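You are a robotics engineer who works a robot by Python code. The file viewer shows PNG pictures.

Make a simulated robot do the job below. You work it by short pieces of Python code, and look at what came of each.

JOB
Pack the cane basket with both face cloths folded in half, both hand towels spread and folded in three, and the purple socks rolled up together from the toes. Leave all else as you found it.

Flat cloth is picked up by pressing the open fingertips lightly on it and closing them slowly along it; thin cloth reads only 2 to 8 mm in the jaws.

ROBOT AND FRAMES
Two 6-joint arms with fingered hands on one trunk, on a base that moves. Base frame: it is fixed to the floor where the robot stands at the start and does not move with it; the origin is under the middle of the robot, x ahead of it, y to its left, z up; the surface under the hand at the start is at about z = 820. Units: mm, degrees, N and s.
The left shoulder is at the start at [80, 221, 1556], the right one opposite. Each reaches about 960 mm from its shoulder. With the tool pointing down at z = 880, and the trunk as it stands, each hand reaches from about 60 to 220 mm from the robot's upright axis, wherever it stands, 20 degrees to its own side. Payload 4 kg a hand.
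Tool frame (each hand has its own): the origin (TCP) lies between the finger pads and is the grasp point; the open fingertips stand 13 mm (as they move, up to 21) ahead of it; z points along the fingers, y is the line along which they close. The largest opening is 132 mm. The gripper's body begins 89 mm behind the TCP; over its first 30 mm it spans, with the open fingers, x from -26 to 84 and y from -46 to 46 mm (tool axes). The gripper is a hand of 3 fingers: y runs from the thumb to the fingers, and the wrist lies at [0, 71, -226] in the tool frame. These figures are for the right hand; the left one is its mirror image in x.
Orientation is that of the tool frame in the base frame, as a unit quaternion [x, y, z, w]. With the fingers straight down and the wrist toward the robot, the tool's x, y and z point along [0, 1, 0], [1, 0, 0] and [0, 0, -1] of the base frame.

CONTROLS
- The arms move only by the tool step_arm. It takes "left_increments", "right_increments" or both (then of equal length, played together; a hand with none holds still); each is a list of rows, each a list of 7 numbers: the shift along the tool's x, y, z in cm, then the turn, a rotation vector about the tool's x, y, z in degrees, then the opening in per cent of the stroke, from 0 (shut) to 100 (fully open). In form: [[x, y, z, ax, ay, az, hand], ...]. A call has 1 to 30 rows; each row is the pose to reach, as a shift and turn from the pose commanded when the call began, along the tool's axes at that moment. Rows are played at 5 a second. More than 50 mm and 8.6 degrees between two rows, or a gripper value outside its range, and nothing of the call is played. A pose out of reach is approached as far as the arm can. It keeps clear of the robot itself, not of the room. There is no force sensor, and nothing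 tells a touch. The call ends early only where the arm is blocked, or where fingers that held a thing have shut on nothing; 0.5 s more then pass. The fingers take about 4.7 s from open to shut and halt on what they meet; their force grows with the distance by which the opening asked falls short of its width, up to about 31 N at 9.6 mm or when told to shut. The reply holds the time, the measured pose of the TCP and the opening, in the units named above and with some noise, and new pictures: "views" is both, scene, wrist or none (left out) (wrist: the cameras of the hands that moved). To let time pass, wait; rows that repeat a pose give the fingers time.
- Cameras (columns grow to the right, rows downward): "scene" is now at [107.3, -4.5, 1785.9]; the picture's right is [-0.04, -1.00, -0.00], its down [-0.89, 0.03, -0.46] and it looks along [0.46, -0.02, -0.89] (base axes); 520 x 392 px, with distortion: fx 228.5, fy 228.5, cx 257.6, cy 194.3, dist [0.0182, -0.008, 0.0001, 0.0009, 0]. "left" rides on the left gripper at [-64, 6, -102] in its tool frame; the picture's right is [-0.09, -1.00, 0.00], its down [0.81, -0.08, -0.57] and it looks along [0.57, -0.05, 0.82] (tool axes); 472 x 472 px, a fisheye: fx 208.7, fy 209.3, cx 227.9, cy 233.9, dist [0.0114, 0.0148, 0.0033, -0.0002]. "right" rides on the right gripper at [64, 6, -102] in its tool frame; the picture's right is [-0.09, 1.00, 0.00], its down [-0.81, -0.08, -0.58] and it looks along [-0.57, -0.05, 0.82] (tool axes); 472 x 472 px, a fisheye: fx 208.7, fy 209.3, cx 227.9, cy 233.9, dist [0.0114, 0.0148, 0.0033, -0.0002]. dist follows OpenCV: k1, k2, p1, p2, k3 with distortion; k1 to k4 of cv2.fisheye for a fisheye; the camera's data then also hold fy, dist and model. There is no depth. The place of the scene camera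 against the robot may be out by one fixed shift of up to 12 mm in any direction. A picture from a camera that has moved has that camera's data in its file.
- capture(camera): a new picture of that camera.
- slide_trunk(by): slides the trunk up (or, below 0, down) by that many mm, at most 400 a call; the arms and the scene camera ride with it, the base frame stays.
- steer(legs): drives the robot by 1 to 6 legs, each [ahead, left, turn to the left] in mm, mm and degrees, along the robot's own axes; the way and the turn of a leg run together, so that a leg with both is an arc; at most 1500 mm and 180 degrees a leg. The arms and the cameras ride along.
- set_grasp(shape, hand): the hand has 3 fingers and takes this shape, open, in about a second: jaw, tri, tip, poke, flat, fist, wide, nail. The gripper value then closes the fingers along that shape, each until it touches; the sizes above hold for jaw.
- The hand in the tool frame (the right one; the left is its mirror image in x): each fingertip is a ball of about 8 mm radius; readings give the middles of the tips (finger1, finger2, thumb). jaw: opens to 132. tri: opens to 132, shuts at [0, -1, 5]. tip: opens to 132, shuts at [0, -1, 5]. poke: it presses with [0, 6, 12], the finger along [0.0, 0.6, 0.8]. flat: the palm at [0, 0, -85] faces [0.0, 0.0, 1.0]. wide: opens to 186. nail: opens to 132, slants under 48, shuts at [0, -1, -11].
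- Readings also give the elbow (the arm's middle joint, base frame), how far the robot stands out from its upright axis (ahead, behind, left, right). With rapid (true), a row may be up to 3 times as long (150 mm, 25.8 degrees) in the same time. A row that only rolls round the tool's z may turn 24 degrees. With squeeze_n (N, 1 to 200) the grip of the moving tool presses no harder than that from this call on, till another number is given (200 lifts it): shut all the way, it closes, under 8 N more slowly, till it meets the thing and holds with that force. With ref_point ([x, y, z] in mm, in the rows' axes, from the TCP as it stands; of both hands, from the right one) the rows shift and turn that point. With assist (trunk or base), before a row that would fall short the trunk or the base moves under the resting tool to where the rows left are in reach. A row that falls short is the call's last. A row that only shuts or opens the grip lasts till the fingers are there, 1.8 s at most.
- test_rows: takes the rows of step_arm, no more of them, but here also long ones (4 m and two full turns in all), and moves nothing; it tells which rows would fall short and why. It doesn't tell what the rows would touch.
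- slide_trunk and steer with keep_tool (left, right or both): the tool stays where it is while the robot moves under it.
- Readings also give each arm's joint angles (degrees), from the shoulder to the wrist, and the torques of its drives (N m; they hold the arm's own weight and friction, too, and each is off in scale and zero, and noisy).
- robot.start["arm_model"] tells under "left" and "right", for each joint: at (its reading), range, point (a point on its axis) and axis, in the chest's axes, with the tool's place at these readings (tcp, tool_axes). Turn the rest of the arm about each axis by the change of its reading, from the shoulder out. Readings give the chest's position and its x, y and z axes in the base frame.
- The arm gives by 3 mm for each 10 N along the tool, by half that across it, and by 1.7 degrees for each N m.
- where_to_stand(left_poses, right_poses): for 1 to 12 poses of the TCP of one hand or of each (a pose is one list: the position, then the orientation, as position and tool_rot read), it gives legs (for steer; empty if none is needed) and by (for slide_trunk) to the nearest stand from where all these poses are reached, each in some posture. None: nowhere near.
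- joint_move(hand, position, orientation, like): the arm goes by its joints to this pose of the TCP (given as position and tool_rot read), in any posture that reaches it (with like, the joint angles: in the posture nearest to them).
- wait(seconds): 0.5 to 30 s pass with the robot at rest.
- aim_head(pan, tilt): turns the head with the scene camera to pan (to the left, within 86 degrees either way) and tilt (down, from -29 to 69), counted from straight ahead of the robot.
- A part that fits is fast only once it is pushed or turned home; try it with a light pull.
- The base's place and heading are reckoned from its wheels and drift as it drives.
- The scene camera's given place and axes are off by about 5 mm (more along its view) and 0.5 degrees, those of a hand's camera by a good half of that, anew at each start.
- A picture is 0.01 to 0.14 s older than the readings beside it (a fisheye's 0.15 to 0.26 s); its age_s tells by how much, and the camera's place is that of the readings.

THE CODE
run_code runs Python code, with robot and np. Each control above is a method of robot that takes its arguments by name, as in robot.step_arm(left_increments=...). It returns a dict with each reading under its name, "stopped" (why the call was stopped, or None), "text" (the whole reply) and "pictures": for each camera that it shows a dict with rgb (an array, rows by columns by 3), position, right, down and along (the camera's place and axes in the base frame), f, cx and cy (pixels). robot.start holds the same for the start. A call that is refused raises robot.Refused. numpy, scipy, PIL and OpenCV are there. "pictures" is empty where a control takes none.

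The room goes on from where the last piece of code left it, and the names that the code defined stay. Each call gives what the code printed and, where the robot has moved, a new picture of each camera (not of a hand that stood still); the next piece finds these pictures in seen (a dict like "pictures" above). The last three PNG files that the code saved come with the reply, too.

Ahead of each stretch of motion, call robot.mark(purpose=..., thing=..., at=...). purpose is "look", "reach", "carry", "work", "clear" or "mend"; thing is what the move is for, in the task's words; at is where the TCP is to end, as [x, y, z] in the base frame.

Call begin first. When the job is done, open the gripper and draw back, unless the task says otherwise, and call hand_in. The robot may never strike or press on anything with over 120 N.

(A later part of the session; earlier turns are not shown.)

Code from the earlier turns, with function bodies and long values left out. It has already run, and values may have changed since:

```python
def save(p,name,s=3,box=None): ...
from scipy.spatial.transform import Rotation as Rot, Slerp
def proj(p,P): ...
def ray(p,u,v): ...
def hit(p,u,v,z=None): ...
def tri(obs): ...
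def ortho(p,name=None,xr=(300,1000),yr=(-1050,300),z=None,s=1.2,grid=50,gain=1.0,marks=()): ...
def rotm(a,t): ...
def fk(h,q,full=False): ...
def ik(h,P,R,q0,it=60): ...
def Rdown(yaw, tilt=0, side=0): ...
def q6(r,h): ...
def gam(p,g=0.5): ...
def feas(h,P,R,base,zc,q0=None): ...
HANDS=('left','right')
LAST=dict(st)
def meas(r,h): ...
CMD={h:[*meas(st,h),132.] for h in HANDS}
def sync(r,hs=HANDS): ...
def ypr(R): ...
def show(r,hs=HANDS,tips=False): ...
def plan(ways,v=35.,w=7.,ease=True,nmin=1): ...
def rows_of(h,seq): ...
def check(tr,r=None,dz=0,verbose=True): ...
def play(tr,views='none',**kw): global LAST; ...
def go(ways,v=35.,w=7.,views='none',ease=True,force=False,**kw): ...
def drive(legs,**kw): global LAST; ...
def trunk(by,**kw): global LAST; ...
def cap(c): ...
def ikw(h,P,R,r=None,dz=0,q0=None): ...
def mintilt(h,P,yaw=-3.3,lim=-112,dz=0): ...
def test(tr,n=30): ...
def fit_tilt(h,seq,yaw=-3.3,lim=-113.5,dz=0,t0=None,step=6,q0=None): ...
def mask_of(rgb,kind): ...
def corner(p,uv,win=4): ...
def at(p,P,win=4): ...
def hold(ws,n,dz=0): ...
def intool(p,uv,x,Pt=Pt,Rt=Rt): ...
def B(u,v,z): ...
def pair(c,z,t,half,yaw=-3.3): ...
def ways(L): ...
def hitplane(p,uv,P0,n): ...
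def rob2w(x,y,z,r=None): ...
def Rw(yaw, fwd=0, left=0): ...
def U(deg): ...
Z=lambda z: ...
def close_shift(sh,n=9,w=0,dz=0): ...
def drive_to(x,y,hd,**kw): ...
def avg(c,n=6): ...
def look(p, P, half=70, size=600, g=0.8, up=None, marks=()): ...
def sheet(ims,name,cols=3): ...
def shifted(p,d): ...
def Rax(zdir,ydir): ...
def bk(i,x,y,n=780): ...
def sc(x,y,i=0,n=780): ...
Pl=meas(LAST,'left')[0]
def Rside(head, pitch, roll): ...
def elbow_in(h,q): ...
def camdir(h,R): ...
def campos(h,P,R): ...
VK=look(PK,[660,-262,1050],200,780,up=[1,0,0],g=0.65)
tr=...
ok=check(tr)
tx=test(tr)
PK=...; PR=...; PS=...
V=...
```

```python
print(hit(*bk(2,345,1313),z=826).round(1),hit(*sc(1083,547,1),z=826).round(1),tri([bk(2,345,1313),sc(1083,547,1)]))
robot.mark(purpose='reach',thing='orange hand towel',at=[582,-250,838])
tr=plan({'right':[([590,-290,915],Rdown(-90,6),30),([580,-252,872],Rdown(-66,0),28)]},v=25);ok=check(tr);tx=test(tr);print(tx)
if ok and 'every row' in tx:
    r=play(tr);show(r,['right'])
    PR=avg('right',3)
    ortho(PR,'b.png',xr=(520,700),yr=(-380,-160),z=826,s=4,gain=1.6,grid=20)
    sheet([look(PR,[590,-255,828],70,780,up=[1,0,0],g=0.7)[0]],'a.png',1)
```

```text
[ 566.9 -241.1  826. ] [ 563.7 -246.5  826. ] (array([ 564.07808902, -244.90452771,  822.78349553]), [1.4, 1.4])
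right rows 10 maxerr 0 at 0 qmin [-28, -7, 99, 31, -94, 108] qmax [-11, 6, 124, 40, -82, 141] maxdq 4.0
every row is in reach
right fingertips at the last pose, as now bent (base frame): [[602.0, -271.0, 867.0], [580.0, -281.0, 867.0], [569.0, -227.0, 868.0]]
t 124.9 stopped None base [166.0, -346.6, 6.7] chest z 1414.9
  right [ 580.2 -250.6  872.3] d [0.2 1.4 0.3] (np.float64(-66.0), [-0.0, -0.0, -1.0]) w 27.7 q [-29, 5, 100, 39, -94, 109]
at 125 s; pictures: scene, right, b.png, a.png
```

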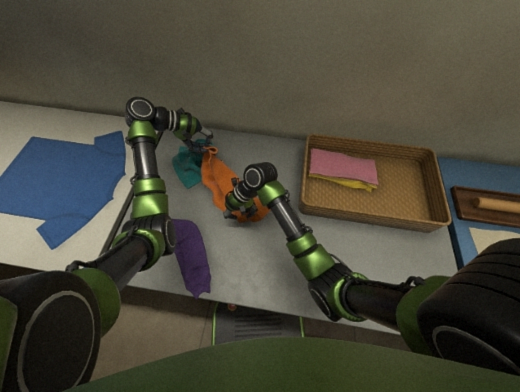

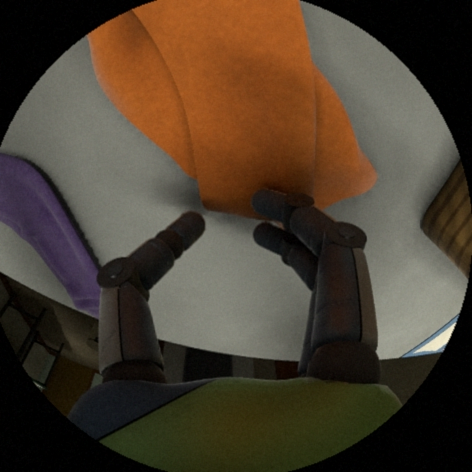

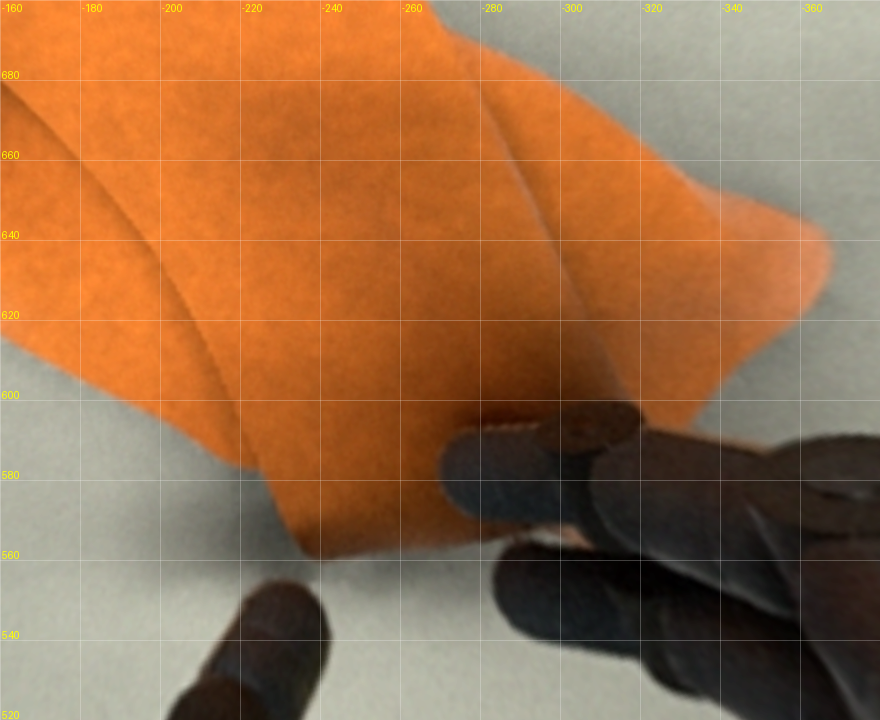

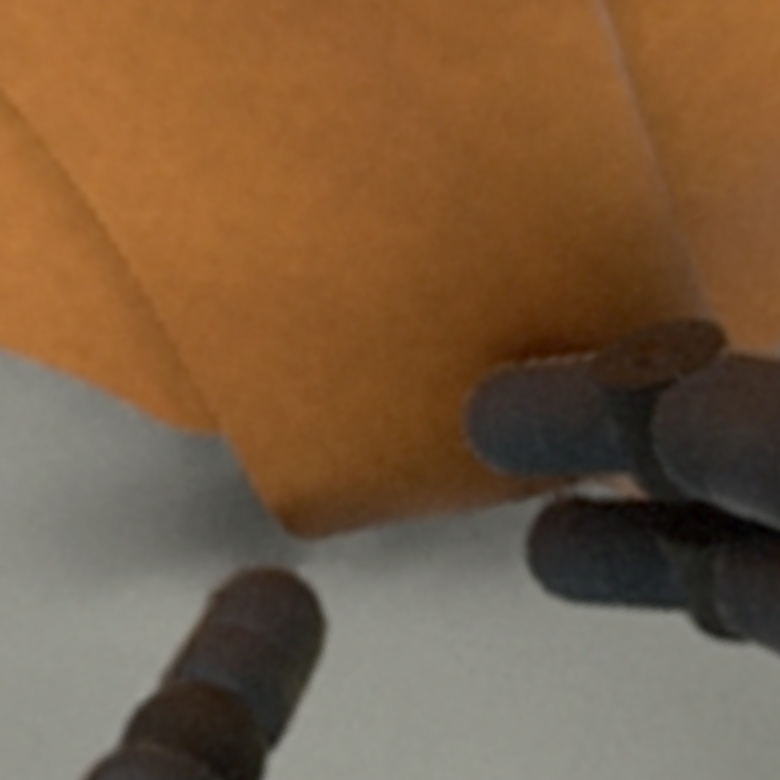

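```python
Pg=np.array([574,-256,0.])
r=go({'right':[(Pg+Z(852),Rdown(-82),28),(Pg+Z(839),Rdown(-82),28)]},v=[12,5]);show(r,['right'])
r=play(close_shift({'right':Z(0)},n=7,dz=-1));show(r,['right'],tips=True)
PR=avg('right',2);save(gam(PR,0.7)[60:330,90:380],'a.png',3)
```

```text
t 126.8 stopped None base [166.0, -346.6, 6.7] chest z 1415.0
  right [ 574.2 -255.5  839.4] d [0.2 0.5 0.4] (np.float64(-81.9), [0.0, -0.01, -1.0]) w 27.9 q [-30, 1, 100, 34, -80, 119] 
t 128.5 stopped None base [166.0, -346.6, 6.7] chest z 1414.9
  right [ 574.3 -255.6  838.9] d [0.3 0.4 0.9] (np.float64(-81.9), [0.0, -0.0, -1.0]) w 13.1 q [-30, 1, 100, 34, -80, 119] [[12.0, 9.4, 3.2], [-11.5, 7.6, 1.7], [0.5, -7.8, 0.0]]
at 129 s; pictures: scene, right, a.png
```

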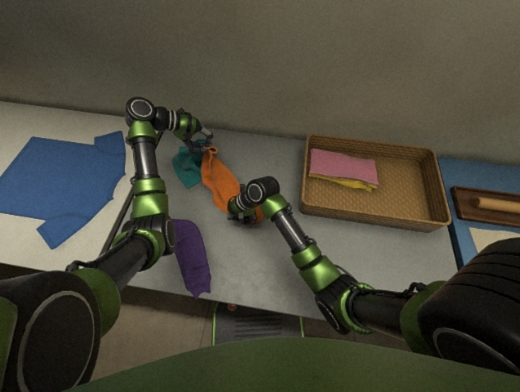

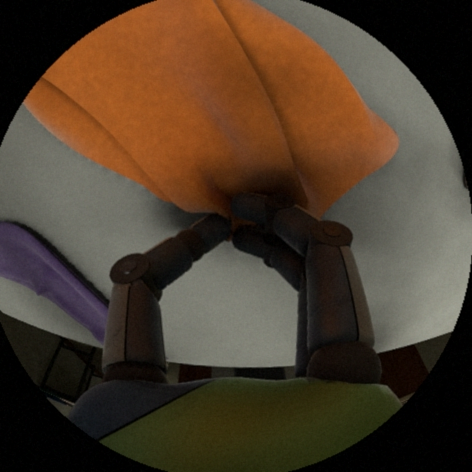

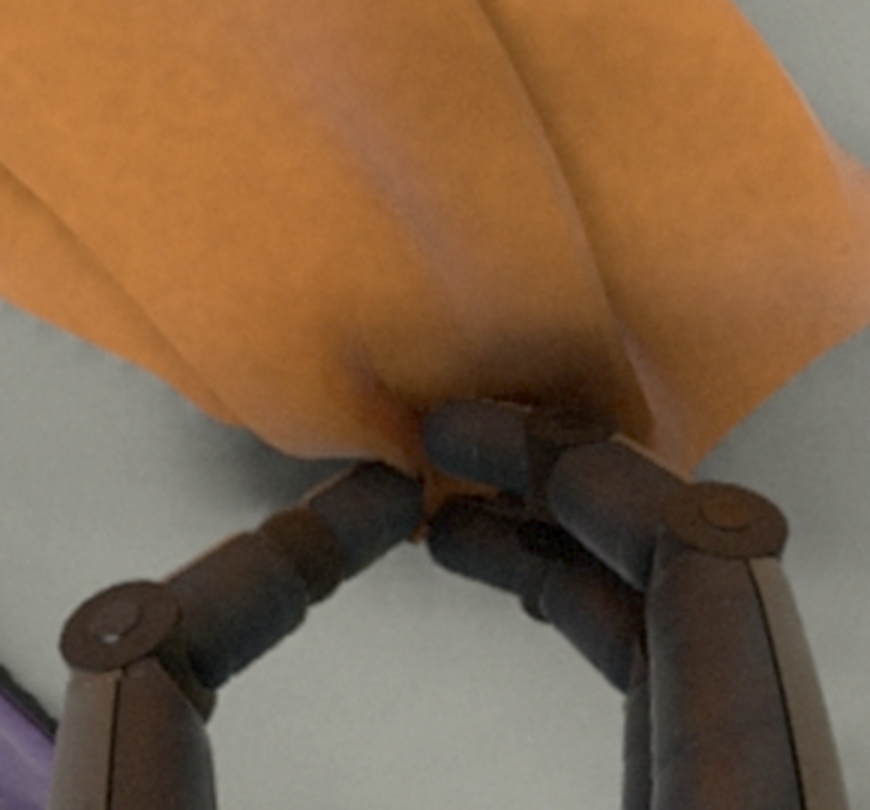

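```python
robot.mark(purpose='work',thing='orange hand towel',at=[810,-300,1140])
tr=plan({'left':[([795,-135,1030],Rdown(108,25)),([812,-310,1140],Rdown(105,25))],
         'right':[([565,-265,930],Rdown(-85,12)),([505,-360,1140],Rdown(-95,35))]},v=[20,30]);ok=check(tr);tx=test(tr);print(tx)
if ok and 'every row' in tx:
    r=play(tr);show(r)
    PS=avg('scene',1);PS=avg('scene',2);PR=avg('right',1);PK=avg('left',1)
    save(gam(PS,0.8),'a.png',5,(130,60,390,280))
```

```text
left rows 15 maxerr 0 at 6 qmin [-11, 28, 81, 59, -96, 108] qmax [9, 37, 90, 65, -91, 131] maxdq 3.0
right rows 15 maxerr 24 at 14 qmin [-29, -10, 100, 36, -97, 119] qmax [4, 1, 147, 75, -81, 142] maxdq 5.0
right hand would fall short: row 14, 15 (row 14: joint 3 at its end (1 is at the shoulder); short by 23.0 mm and 2.0 degrees; the last pose is in reach with the trunk moved by 50.0 mm; with assist the robot looks for a place from which the rows are in reach)
left fingertips at the last pose, as now bent (base frame): [[822.0, -301.0, 1135.0], [798.0, -307.0, 1135.0], [812.0, -312.0, 1143.0]]
right fingertips at the last pose, as now bent (base frame): [[516.0, -367.0, 1132.0], [492.0, -363.0, 11
at 129 s; pictures: scene
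```

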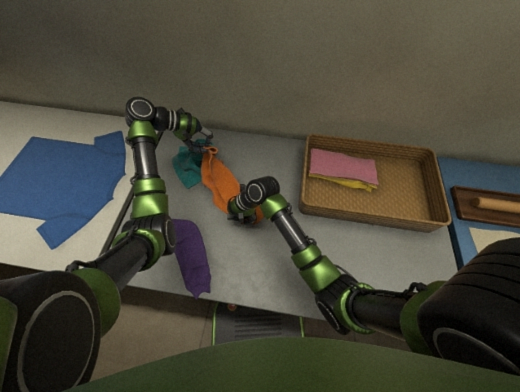

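```python
robot.mark(purpose='work',thing='orange hand towel',at=[850,-305,1130])
tr=plan({'left':[([800,-135,1030],Rdown(108,25)),([850,-305,1130],Rdown(105,22))],
         'right':[([570,-265,930],Rdown(-85,12)),([543,-355,1130],Rdown(-92,32))]},v=[20,30]);ok=check(tr);tx=test(tr);print(tx)
if ok and 'every row' in tx:
    r=play(tr);show(r)
    PS=avg('scene',1);PS=avg('scene',2);PR=avg('right',1);PK=avg('left',1)
    save(gam(PS,0.8),'a.png',5,(130,60,390,280))
```

```text
left rows 14 maxerr 0 at 13 qmin [-11, 27, 78, 57, -96, 108] qmax [9, 43, 84, 65, -90, 126] maxdq 3.0
right rows 14 maxerr 0 at 0 qmin [-29, -4, 100, 36, -100, 119] qmax [2, 1, 143, 74, -81, 141] maxdq 4.0
every row is in reach
left fingertips at the last pose, as now bent (base frame): [[860.0, -296.0, 1125.0], [836.0, -302.0, 1125.0], [850.0, -307.0, 1133.0]]
right fingertips at the last pose, as now bent (base frame): [[554.0, -361.0, 1122.0], [530.0, -359.0, 1124.0], [543.0, -348.0, 1134.0]]
t 132.0 stopped None base [166.0, -346.6, 6.7] chest z 1414.9
  left [ 849.1 -304.7 1130.1] d [-0.9  0.3  0.1] (np.float64(104.9), [0.1, -0.36, -0.93]) w 8.5 q [-11, 42, 80, 57, -90, 127] 
  right [ 542.4 -354.8 1129.6] d [-0.6  0.2 -0.4] (np.float64(-92.1), [0.02, 0.53, -0.85]) w 12.0 q [2, -3, 145, 73, -100, 141]
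at 133 s; pictures: scene, right, left, a.png
```

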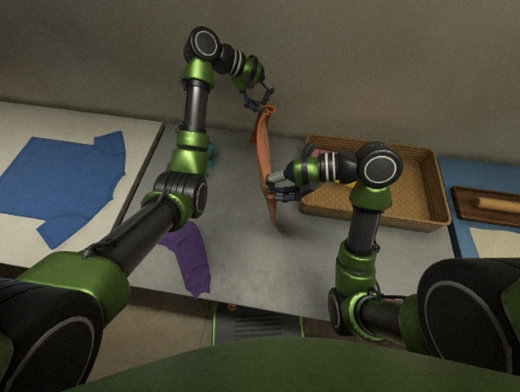

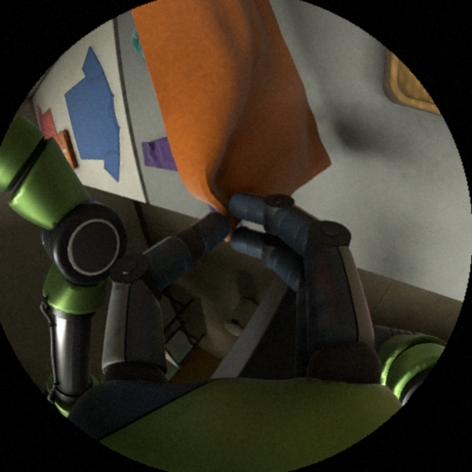

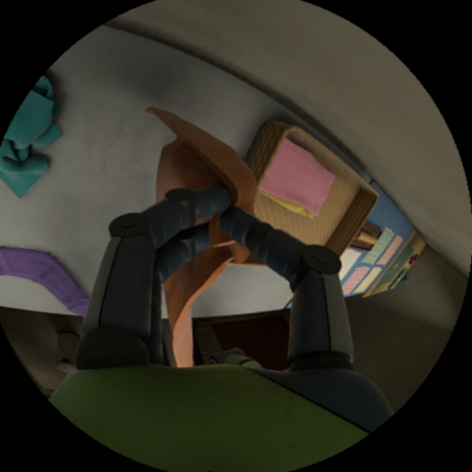

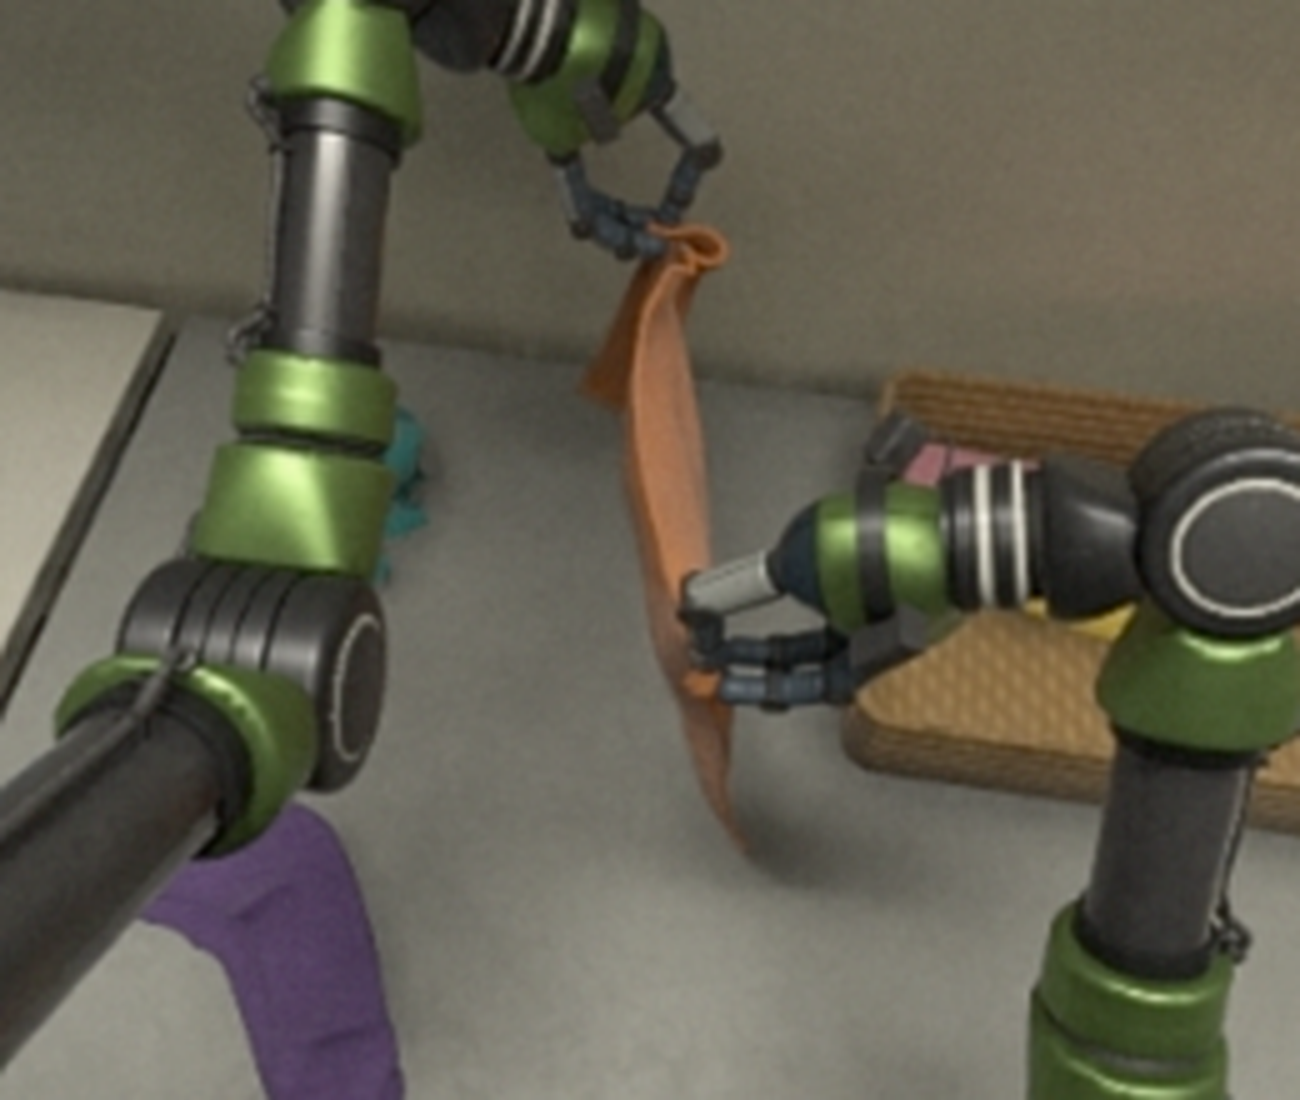

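```python
PSs=shifted(PS,[-7,-5,0]);Pl,Pr=meas(LAST,'left')[0],meas(LAST,'right')[0]
X,e=tri([(PR,331,163),(PSs,130+748/5,60+858/5)]);print(X.round(),e,np.linalg.norm(X-Pr))
X,e=tri([(PK,146,110),(PSs,130+582/5,60+385/5)]);print(X.round(),e,np.linalg.norm(X-Pl))
tr=plan({'left':[([868,-345,1110],Rdown(105,20))],'right':[([527,-388,1110],Rdown(-90,28))]},v=14);ok=check(tr);tx=test(tr);print(tx[:200])
if ok and 'every row' in tx:
    r=play(tr);show(r)
    PS=avg('scene',1);PR=avg('right',1);PK=avg('left',1)
    save(gam(PS,0.8),'a.png',7,(220,70,330,250))
```

```text
[ 520. -392.  894.] [6.2, 6.2] 239.3217191387245
[ 894. -250.  931.] [3.8, 3.8] 211.58142327874668
left rows 5 maxerr 0 at 0 qmin [-15, 43, 70, 53, -89, 124] qmax [-11, 46, 77, 56, -85, 126] maxdq 3.0
right rows 5 maxerr 0 at 2 qmin [3, -5, 144, 74, -107, 138] qmax [7, -2, 145, 75, -101, 141] maxdq 2.0
every row is in reach
left fingertips at the last pose, as now bent (base frame): [[878.0, -336.0, 1105.0], [854.0, -342.0, 1105.0], [868.0, -347.0, 1113.0]]
right fingertips at the last pose, as now 
t 138.9 stopped None base [166.0, -346.6, 6.7] chest z 1414.9
  left [ 867.6 -344.6 1110.2] d [-0.4  0.4  0.2] (np.float64(104.9), [0.09, -0.33, -0.94]) w 7.2 q [-15, 45, 72, 53, -86, 124] 
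  right [ 527.1 -387.  1110.1] d [0.1 1.  0.1] (np.float64(-89.9), [0.0, 0.47, -0.88]) w 12.0 q [6, -5, 146, 75, -106, 138]
at 139 s; pictures: scene, right, left, a.png
```

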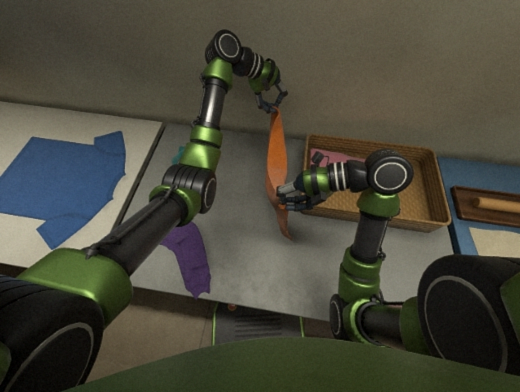

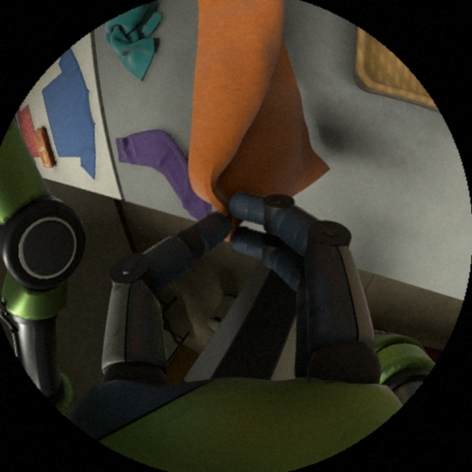

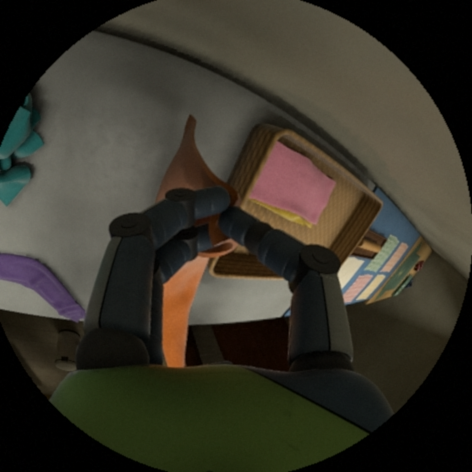

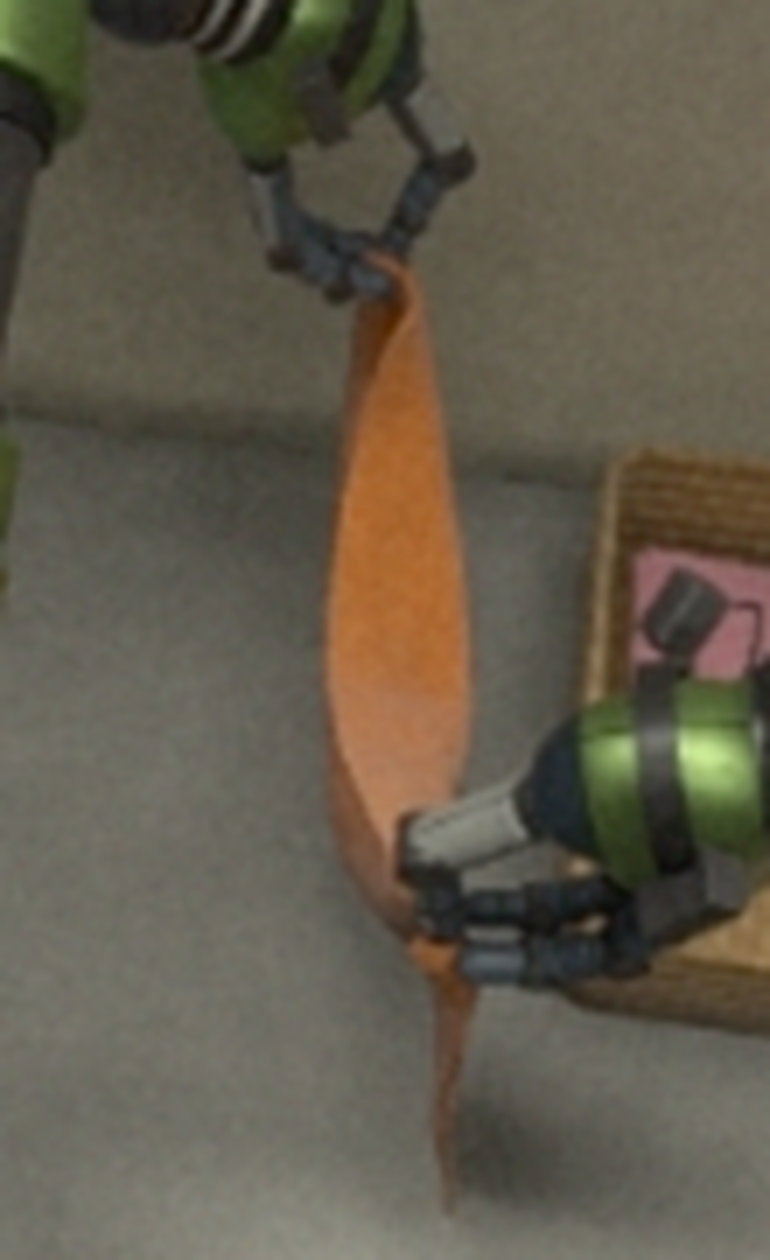

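```python
def lean(R,fwd): return rotm([0,1,0],np.radians(-fwd))@R
tr=plan({'left':[([870,-360,1100],Rdown(105,20))],'right':[([490,-400,1100],lean(Rdown(-92,30),-12))]},v=12);ok=check(tr);tx=test(tr);print(tx[:200])
if ok and 'every row' in tx:
    r=play(tr);show(r)
    PS=avg('scene',1);PR=avg('right',1);PK=avg('left',1)
    save(gam(PS,0.8),'a.png',6,(220,70,350,270))
```

```text
left rows 5 maxerr 0 at 0 qmin [-16, 46, 68, 53, -85, 123] qmax [-15, 46, 70, 53, -83, 124] maxdq 2.0
right rows 5 maxerr 0 at 3 qmin [7, -9, 144, 76, -108, 139] qmax [11, -5, 145, 80, -107, 146] maxdq 2.0
every row is in reach
left fingertips at the last pose, as now bent (base frame): [[880.0, -351.0, 1095.0], [857.0, -358.0, 1096.0], [870.0, -362.0, 1102.0]]
right fingertips at the last pose, as now 
t 143.3 stopped None base [166.0, -346.6, 6.7] chest z 1414.9
  left [ 870.  -359.7 1100.1] d [0.  0.3 0.1] (np.float64(104.9), [0.09, -0.33, -0.94]) w 7.2 q [-16, 45, 70, 53, -84, 124] 
  right [ 490.2 -398.9 1100.4] d [0.2 1.1 0.4] (np.float64(-98.7), [-0.16, 0.5, -0.85]) w 12.0 q [10, -9, 145, 80, -108, 146]
at 144 s; pictures: scene, right, left, a.png
```

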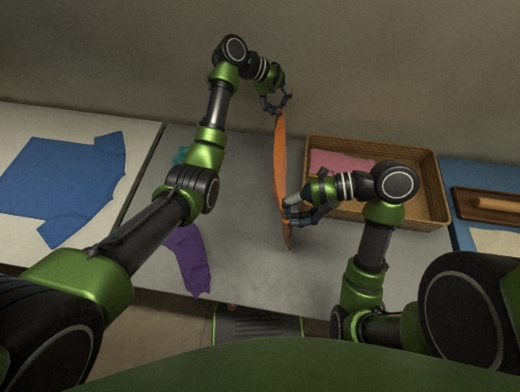

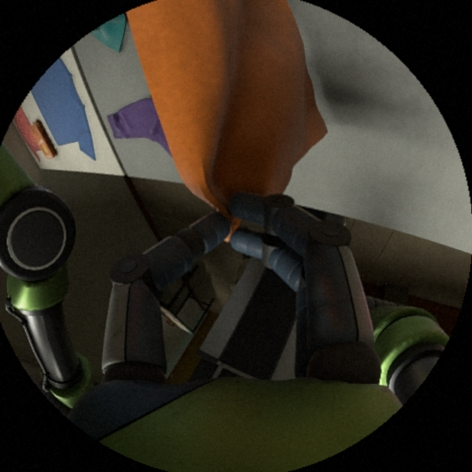

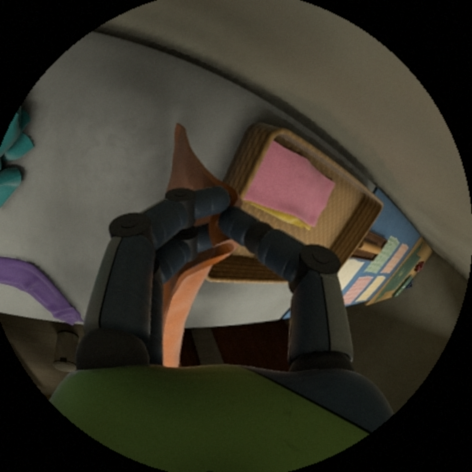

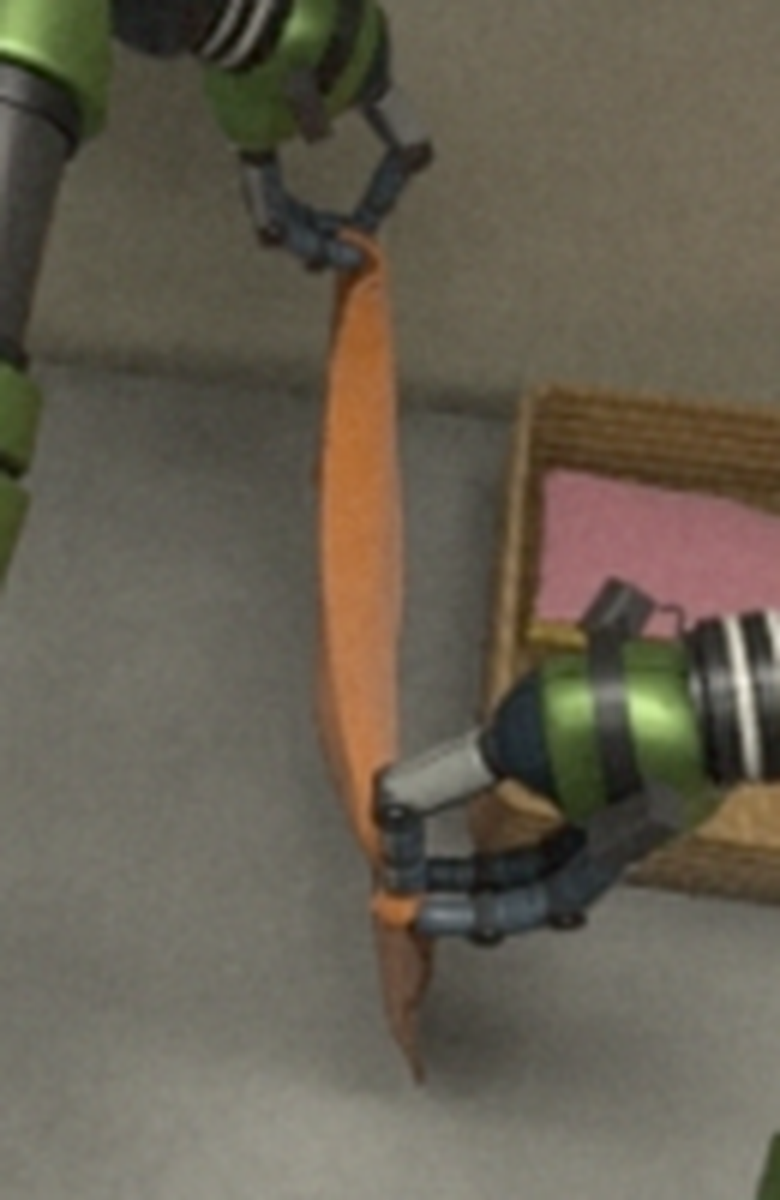

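```python
def best(h,P,R0,yaws,tilts,leans,q0=None,n=4,dz=0):
    out=[]
    for y in yaws:
        for t in tilts:
            for l in leans:
                R=lean(Rdown(y,t),l);q,e=ikw(h,P,R,q0=q0,dz=dz)
                if e<1 and abs(q[4])<112.5 and abs(q[5])<168 and 8<q[2]<145 and elbow_in(h,q)[0]<22:
                    out.append((round(np.degrees(Rot.from_matrix(R0.T@R).magnitude())),y,t,l,q.round().astype(int).tolist()))
    return sorted(out)[:n]
for P in ([480,-480,1095],[478,-420,1060],[470,-300,950],[462,-190,838]):
    print(P,best('right',P,Rdown(-90,15),(-75,-90,-105,-120),(0,15,30,45),(-20,-10,0,10)))
for P in ([868,-440,1095],[866,-380,1060],[860,-260,950],[851,-145,845]):
    print(P,best('left',P,Rdown(100,10),(90,100,110,120),(-10,0,10,20),(0,10,20)))
```

```text
[480, -480, 1095] []
[478, -420, 1060] [(18, -90, 30, -10, [16, -15, 141, 81, -111, 134]), (28, -105, 30, -20, [15, -17, 145, 71, -105, 147])]
[470, -300, 950] [(0, -90, 15, 0, [-26, -20, 133, 44, -79, 129]), (10, -90, 15, -10, [-22, -15, 129, 50, -87, 134]), (10, -90, 15, 10, [-31, -25, 136, 38, -70, 124]), (15, -105, 15, 0, [-32, -24, 136, 32, -66, 144])]
[462, -190, 838] [(0, -90, 15, 0, [-45, -11, 107, 39, -55, 131]), (10, -90, 15, -10, [-40, -8, 103, 46, -62, 132]), (10, -90, 15, 10, [-50, -14, 109, 30, -46, 131]), (15, -105, 15, 0, [-50, -14, 109, 21, -44, 154])]
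[868, -440, 1095] []
[866, -380, 1060] []
[860, -260, 950] []
[851, -145, 845] [(0, 100, 10, 0, [1, 49, 23, 52, -77, 78]), (10, 100, 0, 0, [-3, 47, 30, 41, -76, 86]), (10, 100, 10, 10, [1, 36, 46, 53, -77, 77]), (10, 110, 10, 0, [0, 41, 39, 51, -74, 90])]
at 144 s; pictures: none, as the robot has not moved
```

```python
_ei=elbow_in
def elbow_in(h,q,_f=_ei):
    a,x=_f(h,q);return (a if x<80 else 0),x
for P in ([480,-480,1095],[480,-470,1075],[478,-420,1060]):
    print(P,best('right',P,Rdown(-90,15),(-75,-90,-105,-120,-135),(15,30,45,60),(-35,-25,-15,0)))
for P in ([868,-440,1095],[866,-380,1060],[860,-260,950]):
    print(P,best('left',P,Rdown(100,10),(90,100,110,120),(-10,0,10,20),(0,10,20),n=2))
```

```text
[480, -480, 1095] []
[480, -470, 1075] []
[478, -420, 1060] [(21, -90, 30, -15, [15, -13, 139, 82, -112, 139]), (31, -105, 30, -25, [14, -14, 142, 72, -107, 152]), (39, -105, 30, -35, [14, -10, 138, 73, -110, 161]), (46, -90, 45, -35, [22, -13, 128, 94, -108, 150])]
[868, -440, 1095] [(0, 100, 10, 0, [-26, 56, 53, 43, -81, 123]), (10, 90, 10, 0, [-25, 60, 44, 47, -86, 112])]
[866, -380, 1060] [(0, 100, 10, 0, [-21, 50, 58, 45, -84, 119]), (10, 90, 10, 0, [-20, 54, 50, 48, -89, 109])]
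[860, -260, 950] [(0, 100, 10, 0, [-10, 42, 53, 49, -84, 103]), (10, 90, 10, 0, [-10, 47, 44, 50, -89, 93])]
at 144 s; pictures: none, as the robot has not moved
```

```python
robot.mark(purpose='work',thing='orange hand towel',at=[850,-138,846])
r=drive([[0,-65,0]]);show(r)
A0={h:CMD[h][0].copy() for h in HANDS};A1={'left':np.array([850,-140,0.]),'right':np.array([459,-180,0.])}
prof=[(0.12,1068),(0.30,1042),(0.53,977),(0.81,892),(1,845)]
W={'left':[],'right':[]}
for f,z in prof:
    for h in HANDS:
        P=A0[h]+(A1[h]-A0[h])*f;P[2]=z
        if h=='right': P[0]-=9*(1-f)
        R=lean(Rdown(105-5*f,20-12*f),10*f) if h=='left' else lean(Rdown(-92+6*f,30-20*f),-14*(1-f))
        W[h].append((P,R))
print([np.linalg.norm(a[0]-b[0]).round() for a,b in zip(W['left'],W['right'])])
tr=plan(W,v=[18,22,26,24,16]);ok=check(tr);tx=test(tr);print(tx[:300])
if ok and 'every row' in tx:
    r=play(tr);show(r)
    PS=avg('scene',3);PR=avg('right',1);PK=avg('left',1)
    ortho(PS,'a.png',xr=(350,950),yr=(-550,0),z=825,s=1.8,gain=1.3)
```

```text
t 145.6 stopped None base [173.4, -411.6, 7.1] chest z 1414.9
  left [ 877.9 -422.  1100.1] d [0. 0. 0.] (np.float64(104.9), [0.09, -0.33, -0.94]) w 7.2 q [-16, 45, 70, 53, -84, 124] 
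  right [ 497.6 -461.7 1100. ] d [0. 0. 0.] (np.float64(-98.7), [-0.16, 0.5, -0.85]) w 12.0 q [10, -9, 145, 80, -108, 146] 
[np.float64(392.0), np.float64(392.0), np.float64(392.0), np.float64(393.0), np.float64(393.0)]
left rows 20 maxerr 0 at 3 qmin [-16, 35, 45, 51, -87, 74] qmax [7, 46, 70, 53, -82, 122] maxdq 4.0
right rows 20 maxerr 0 at 18 qmin [-53, -13, 99, 30, -108, 137] qmax [9, 0, 144, 79, -58, 145] maxdq 6.0
every row is in reach
left fingertips at the last pose, as now bent (base frame): [[861.0, -132.0, 843.0], [838.0, -137.0, 839.0], [850.0, -143.0, 847.0]]
right fingertips at the last pose, as now bent (base frame): [[472.0, -188.0, 840.0], [448.0, -188.0, 841.0], [459.0, -173.0, 846.0]]
t 151.1 stopped None base [173.4, -411.7, 7.1] chest z 1414.9
  left [ 850.1 -139.4  845.1] d [0.1 0.6 0.1] (np.float64(98.6), [0.19, -0.14, -0.97]) w 7.0 q [7, 36, 47, 51, -82, 75] 
  right [ 459.  -180.5  844.1] d [ 0.  -0.5 -0.9] (np.float64(-86.1), [-0.01, 0.17, -0.98]) w 11.4 q [-54, 0, 99, 29, -57, 140]
at 151 s; pictures: scene, right, left, a.png
```

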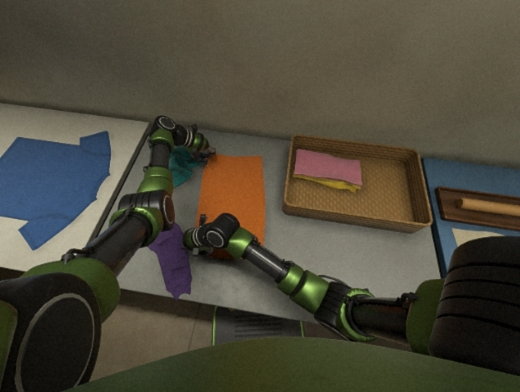

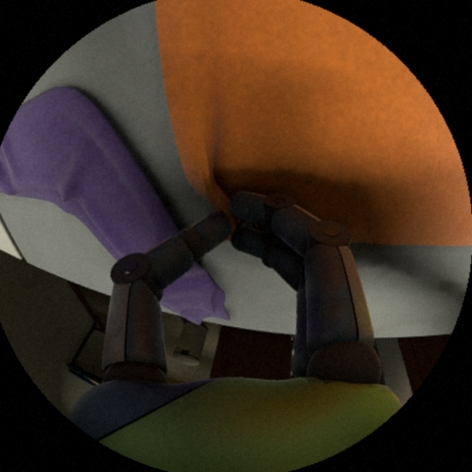

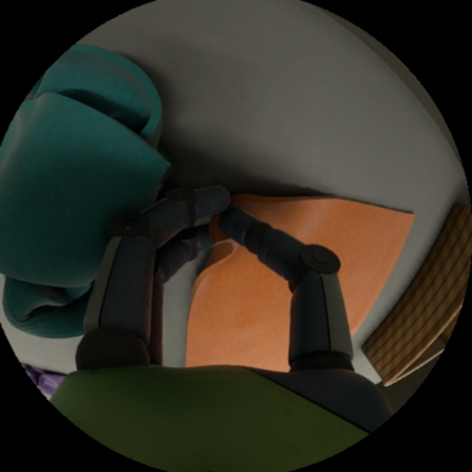

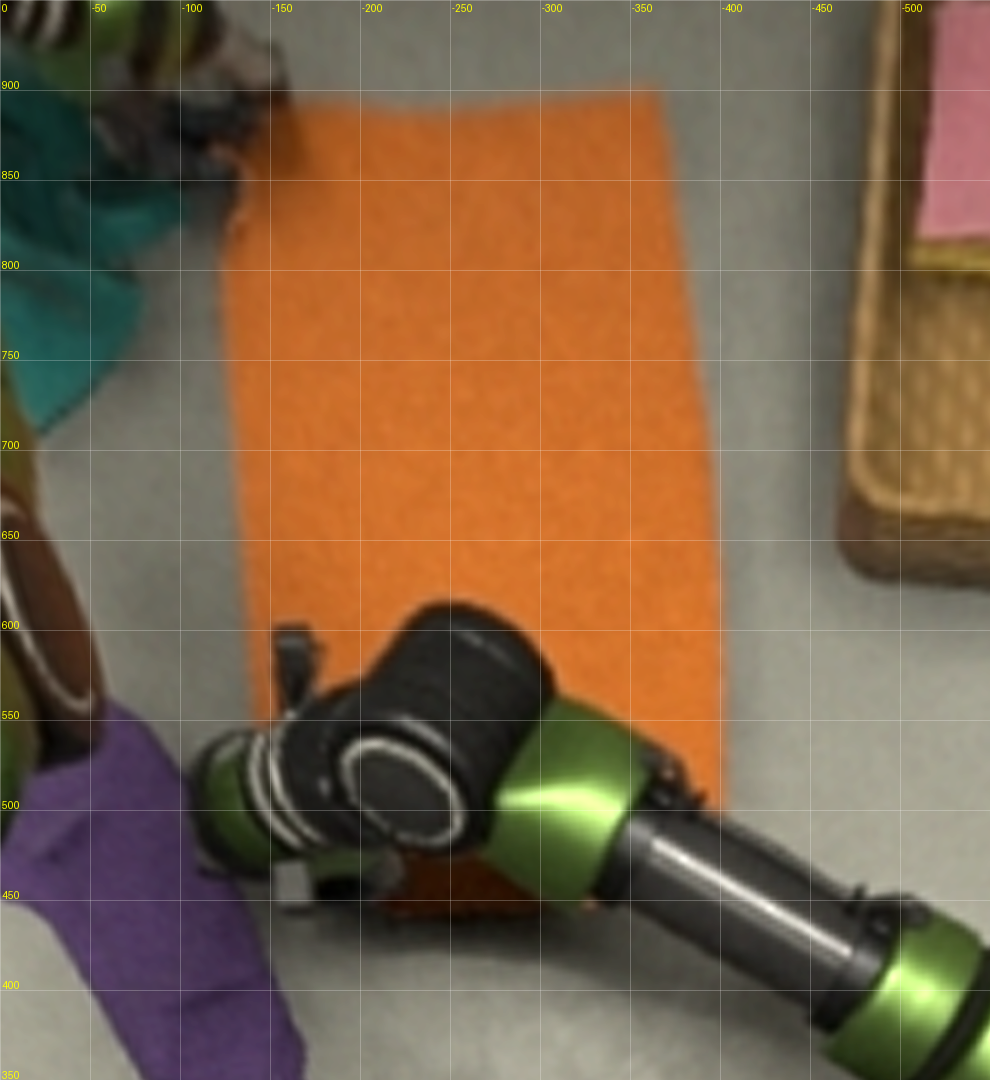

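```python
robot.mark(purpose='clear',thing='orange hand towel',at=[835,-175,905])
Pl,Rl,_=CMD['left'];Pr,Rr,_=CMD['right']
tr=plan({'left':[(Pl,Rl,10),(Pl+[0,-6,3],Rl,30),(Pl+[0,-12,35],Rl,34),([845,-158,900],Rdown(120,3),34),([835,-170,905],Rdown(148,0),34)],
         'right':[(Pr,Rr,12),(Pr+[0,-4,3],Rr,32),(Pr+[3,-8,38],Rr,34),([620,-290,920],Rdown(-112,5),34),([835,-345,905],Rdown(-138,0),34)]},v=[8,6,14,36,36]);ok=check(tr);tx=test(tr);print(tx[:300])
if ok and 'every row' in tx:
    r=play(tr);show(r)
    PS=avg('scene',3);PR=avg('right',2);PK=avg('left',2)
    ortho(PS,'a.png',xr=(350,950),yr=(-550,0),z=825,s=1.8,gain=1.3)
    ortho(PK,'b.png',xr=(400,950),yr=(-450,-50),z=825,s=1.8,gain=1.4);ortho(PR,'c.png',xr=(400,950),yr=(-450,-50),z=825,s=1.8,gain=1.4)
```

```text
left rows 22 maxerr 0 at 21 qmin [-2, 28, 45, 24, -85, 74] qmax [7, 37, 73, 51, -69, 141] maxdq 5.0
right rows 22 maxerr 0 at 0 qmin [-53, -1, 73, 13, -72, 140] qmax [-17, 28, 111, 30, -58, 160] maxdq 7.0
every row is in reach
left fingertips at the last pose, as now bent (base frame): [[836.0, -156.0, 902.0], [824.0, -177.0, 902.0], [838.0, -172.0, 906.0]]
right fingertips at the last pose, as now bent (base frame): [[837.0, -361.0, 902.0], [821.0, -342.0, 903.0], [840.0, -341.0, 905.0]]
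t 156.8 stopped None base [173.4, -411.7, 7.1] chest z 1414.9
  left [ 834.9 -170.   905.3] d [-0.1  0.   0.3] (np.float64(147.8), [0.0, -0.0, -1.0]) w 32.8 q [-2, 27, 75, 25, -70, 141] 
  right [ 834.8 -346.5  904.3] d [-0.2 -1.5 -0.7] (np.float64(-138.2), [-0.0, -0.0, -1.0]) w 33.3 q [-18, 27, 74, 12, -64, 161]
at 157 s; pictures: scene, right, left, a.png, b.png, c.png
```

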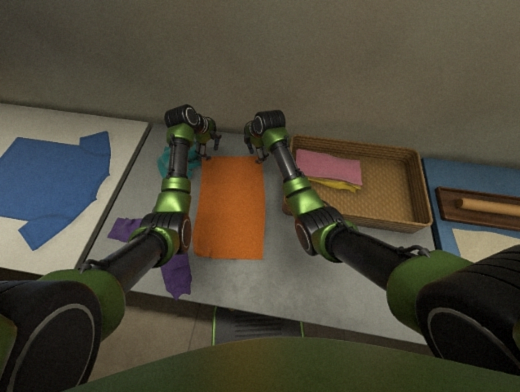

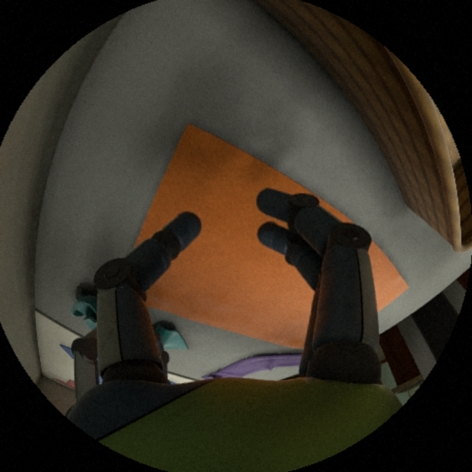

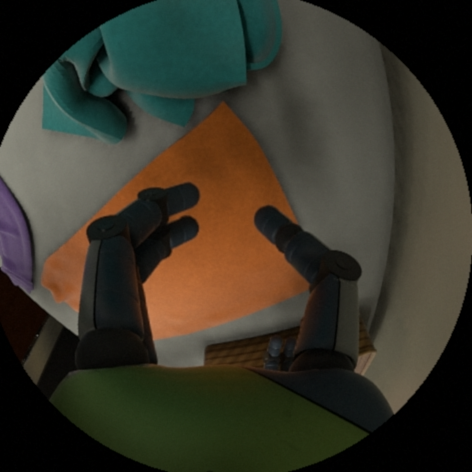

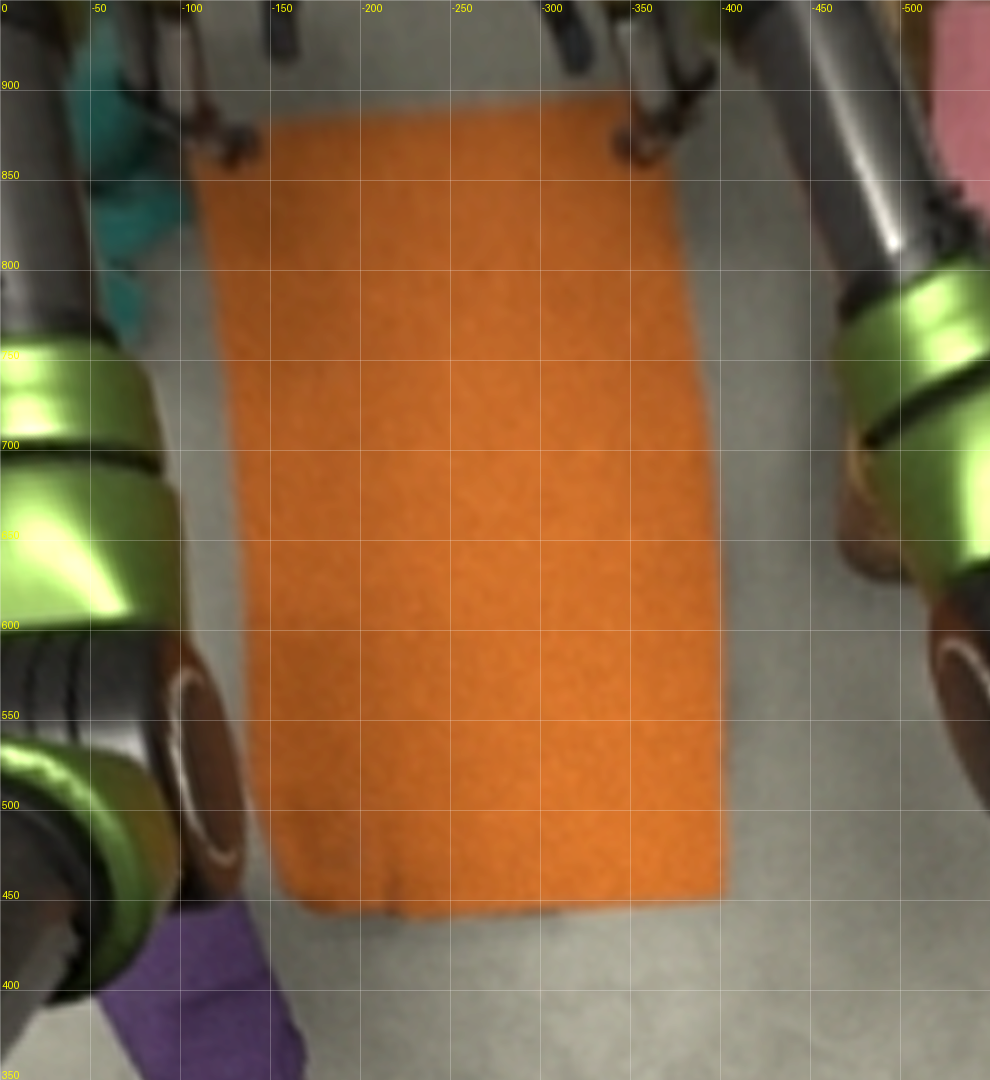

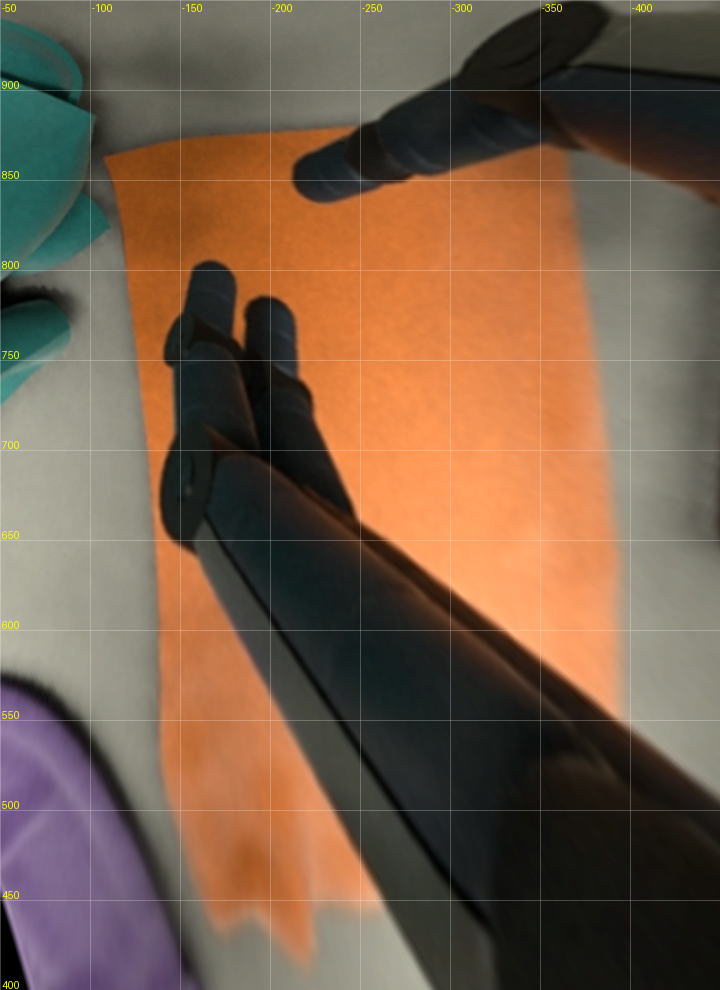

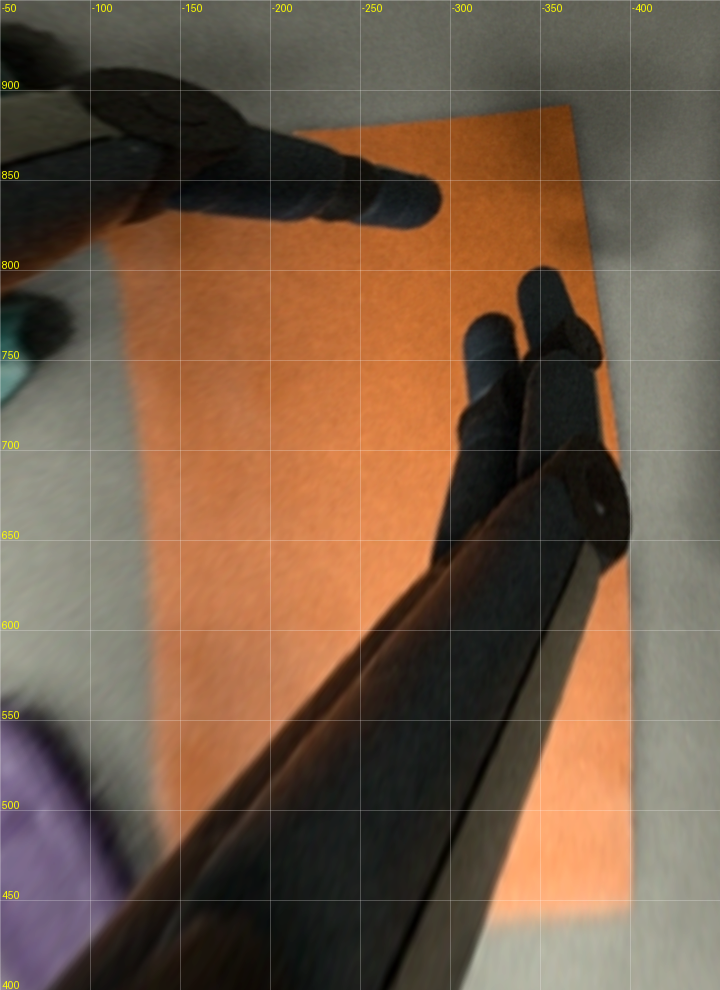

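```python
a=U(5.5);b=U(95.5)
FL=np.array([864,-108,0.]);FR=np.array([891,-367,0.])
GL=FL-17*a-36*b;GR=FR-21*a+34*b;yl,yr=153,-141
robot.mark(purpose='reach',thing='orange hand towel',at=[*GL[:2],835])
tr=plan({'left':[(GL+Z(844),Rdown(yl),30),(GL+Z(835),Rdown(yl),30)],'right':[(GR+Z(844),Rdown(yr),30),(GR+Z(835),Rdown(yr),30)]},v=[16,4]);ok=check(tr);tx=test(tr);print(tx[:100])
if ok and 'every row' in tx:
    r=play(tr);show(r)
    r=play(close_shift({'left':10*U(yl),'right':10*U(yr)},n=8,dz=-0.5));show(r,tips=True)
    save(np.hstack([gam(cap('left'),0.65)[60:330,90:380],gam(cap('right'),0.65)[60:330,90:380]]),'a.png',2.7)
```

```text
left rows 9 maxerr 0 at 4 qmin [-2, 28, 56, 25, -68, 137] qmax [0, 31, 71, 26, -56, 140] maxdq 4.0
right rows 9 maxerr 0 at 5 qmin [-17, 29, 49, 13, -61, 159] qmax [-17, 35, 71, 13, -46, 160] maxdq 5.0
every row is in reach
left fingertips at the last pose, as now bent (base frame): [[834.0, -123.0, 8
t 158.9 stopped None base [173.4, -411.7, 7.1] chest z 1415.1
  left [ 851.  -145.3  837.3] d [0.5 0.2 2.3] (np.float64(152.9), [0.0, 0.0, -1.0]) w 29.8 q [0, 30, 58, 26, -56, 138] 
  right [ 867.4 -336.2  837.8] d [ 0.6 -1.   2.8] (np.float64(-141.2), [0.01, -0.0, -1.0]) w 30.3 q [-18, 34, 52, 12, -47, 160] 
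t 161.2 stopped None base [173.4, -411.7, 7.1] chest z 1415.0
  left [ 842.5 -140.9  836.3] d [0.9 0.  1.8] (np.float64(152.9), [0.0, 0.0, -1.0]) w 0.0 q [1, 29, 61, 26, -58, 138] [[-12.7, 5.0, 4.3], [11.6, 3.5, 3.7], [0.5, -4.1, 2.9]]
  right [ 859.7 -342.3  835.7] d [ 0.6 -0.8  1.2] (np.float64(-141.1), [0.01, -0.0, -1.0]) w 12.6 q [-17, 32, 55, 12, -48, 160] [[12.1, 8.9, 2.4], [-12.5, 8.6, 3.4], [-0.6, -7.2, 0.5]]
at 161 s; pictures: scene, right, left, a.png
```

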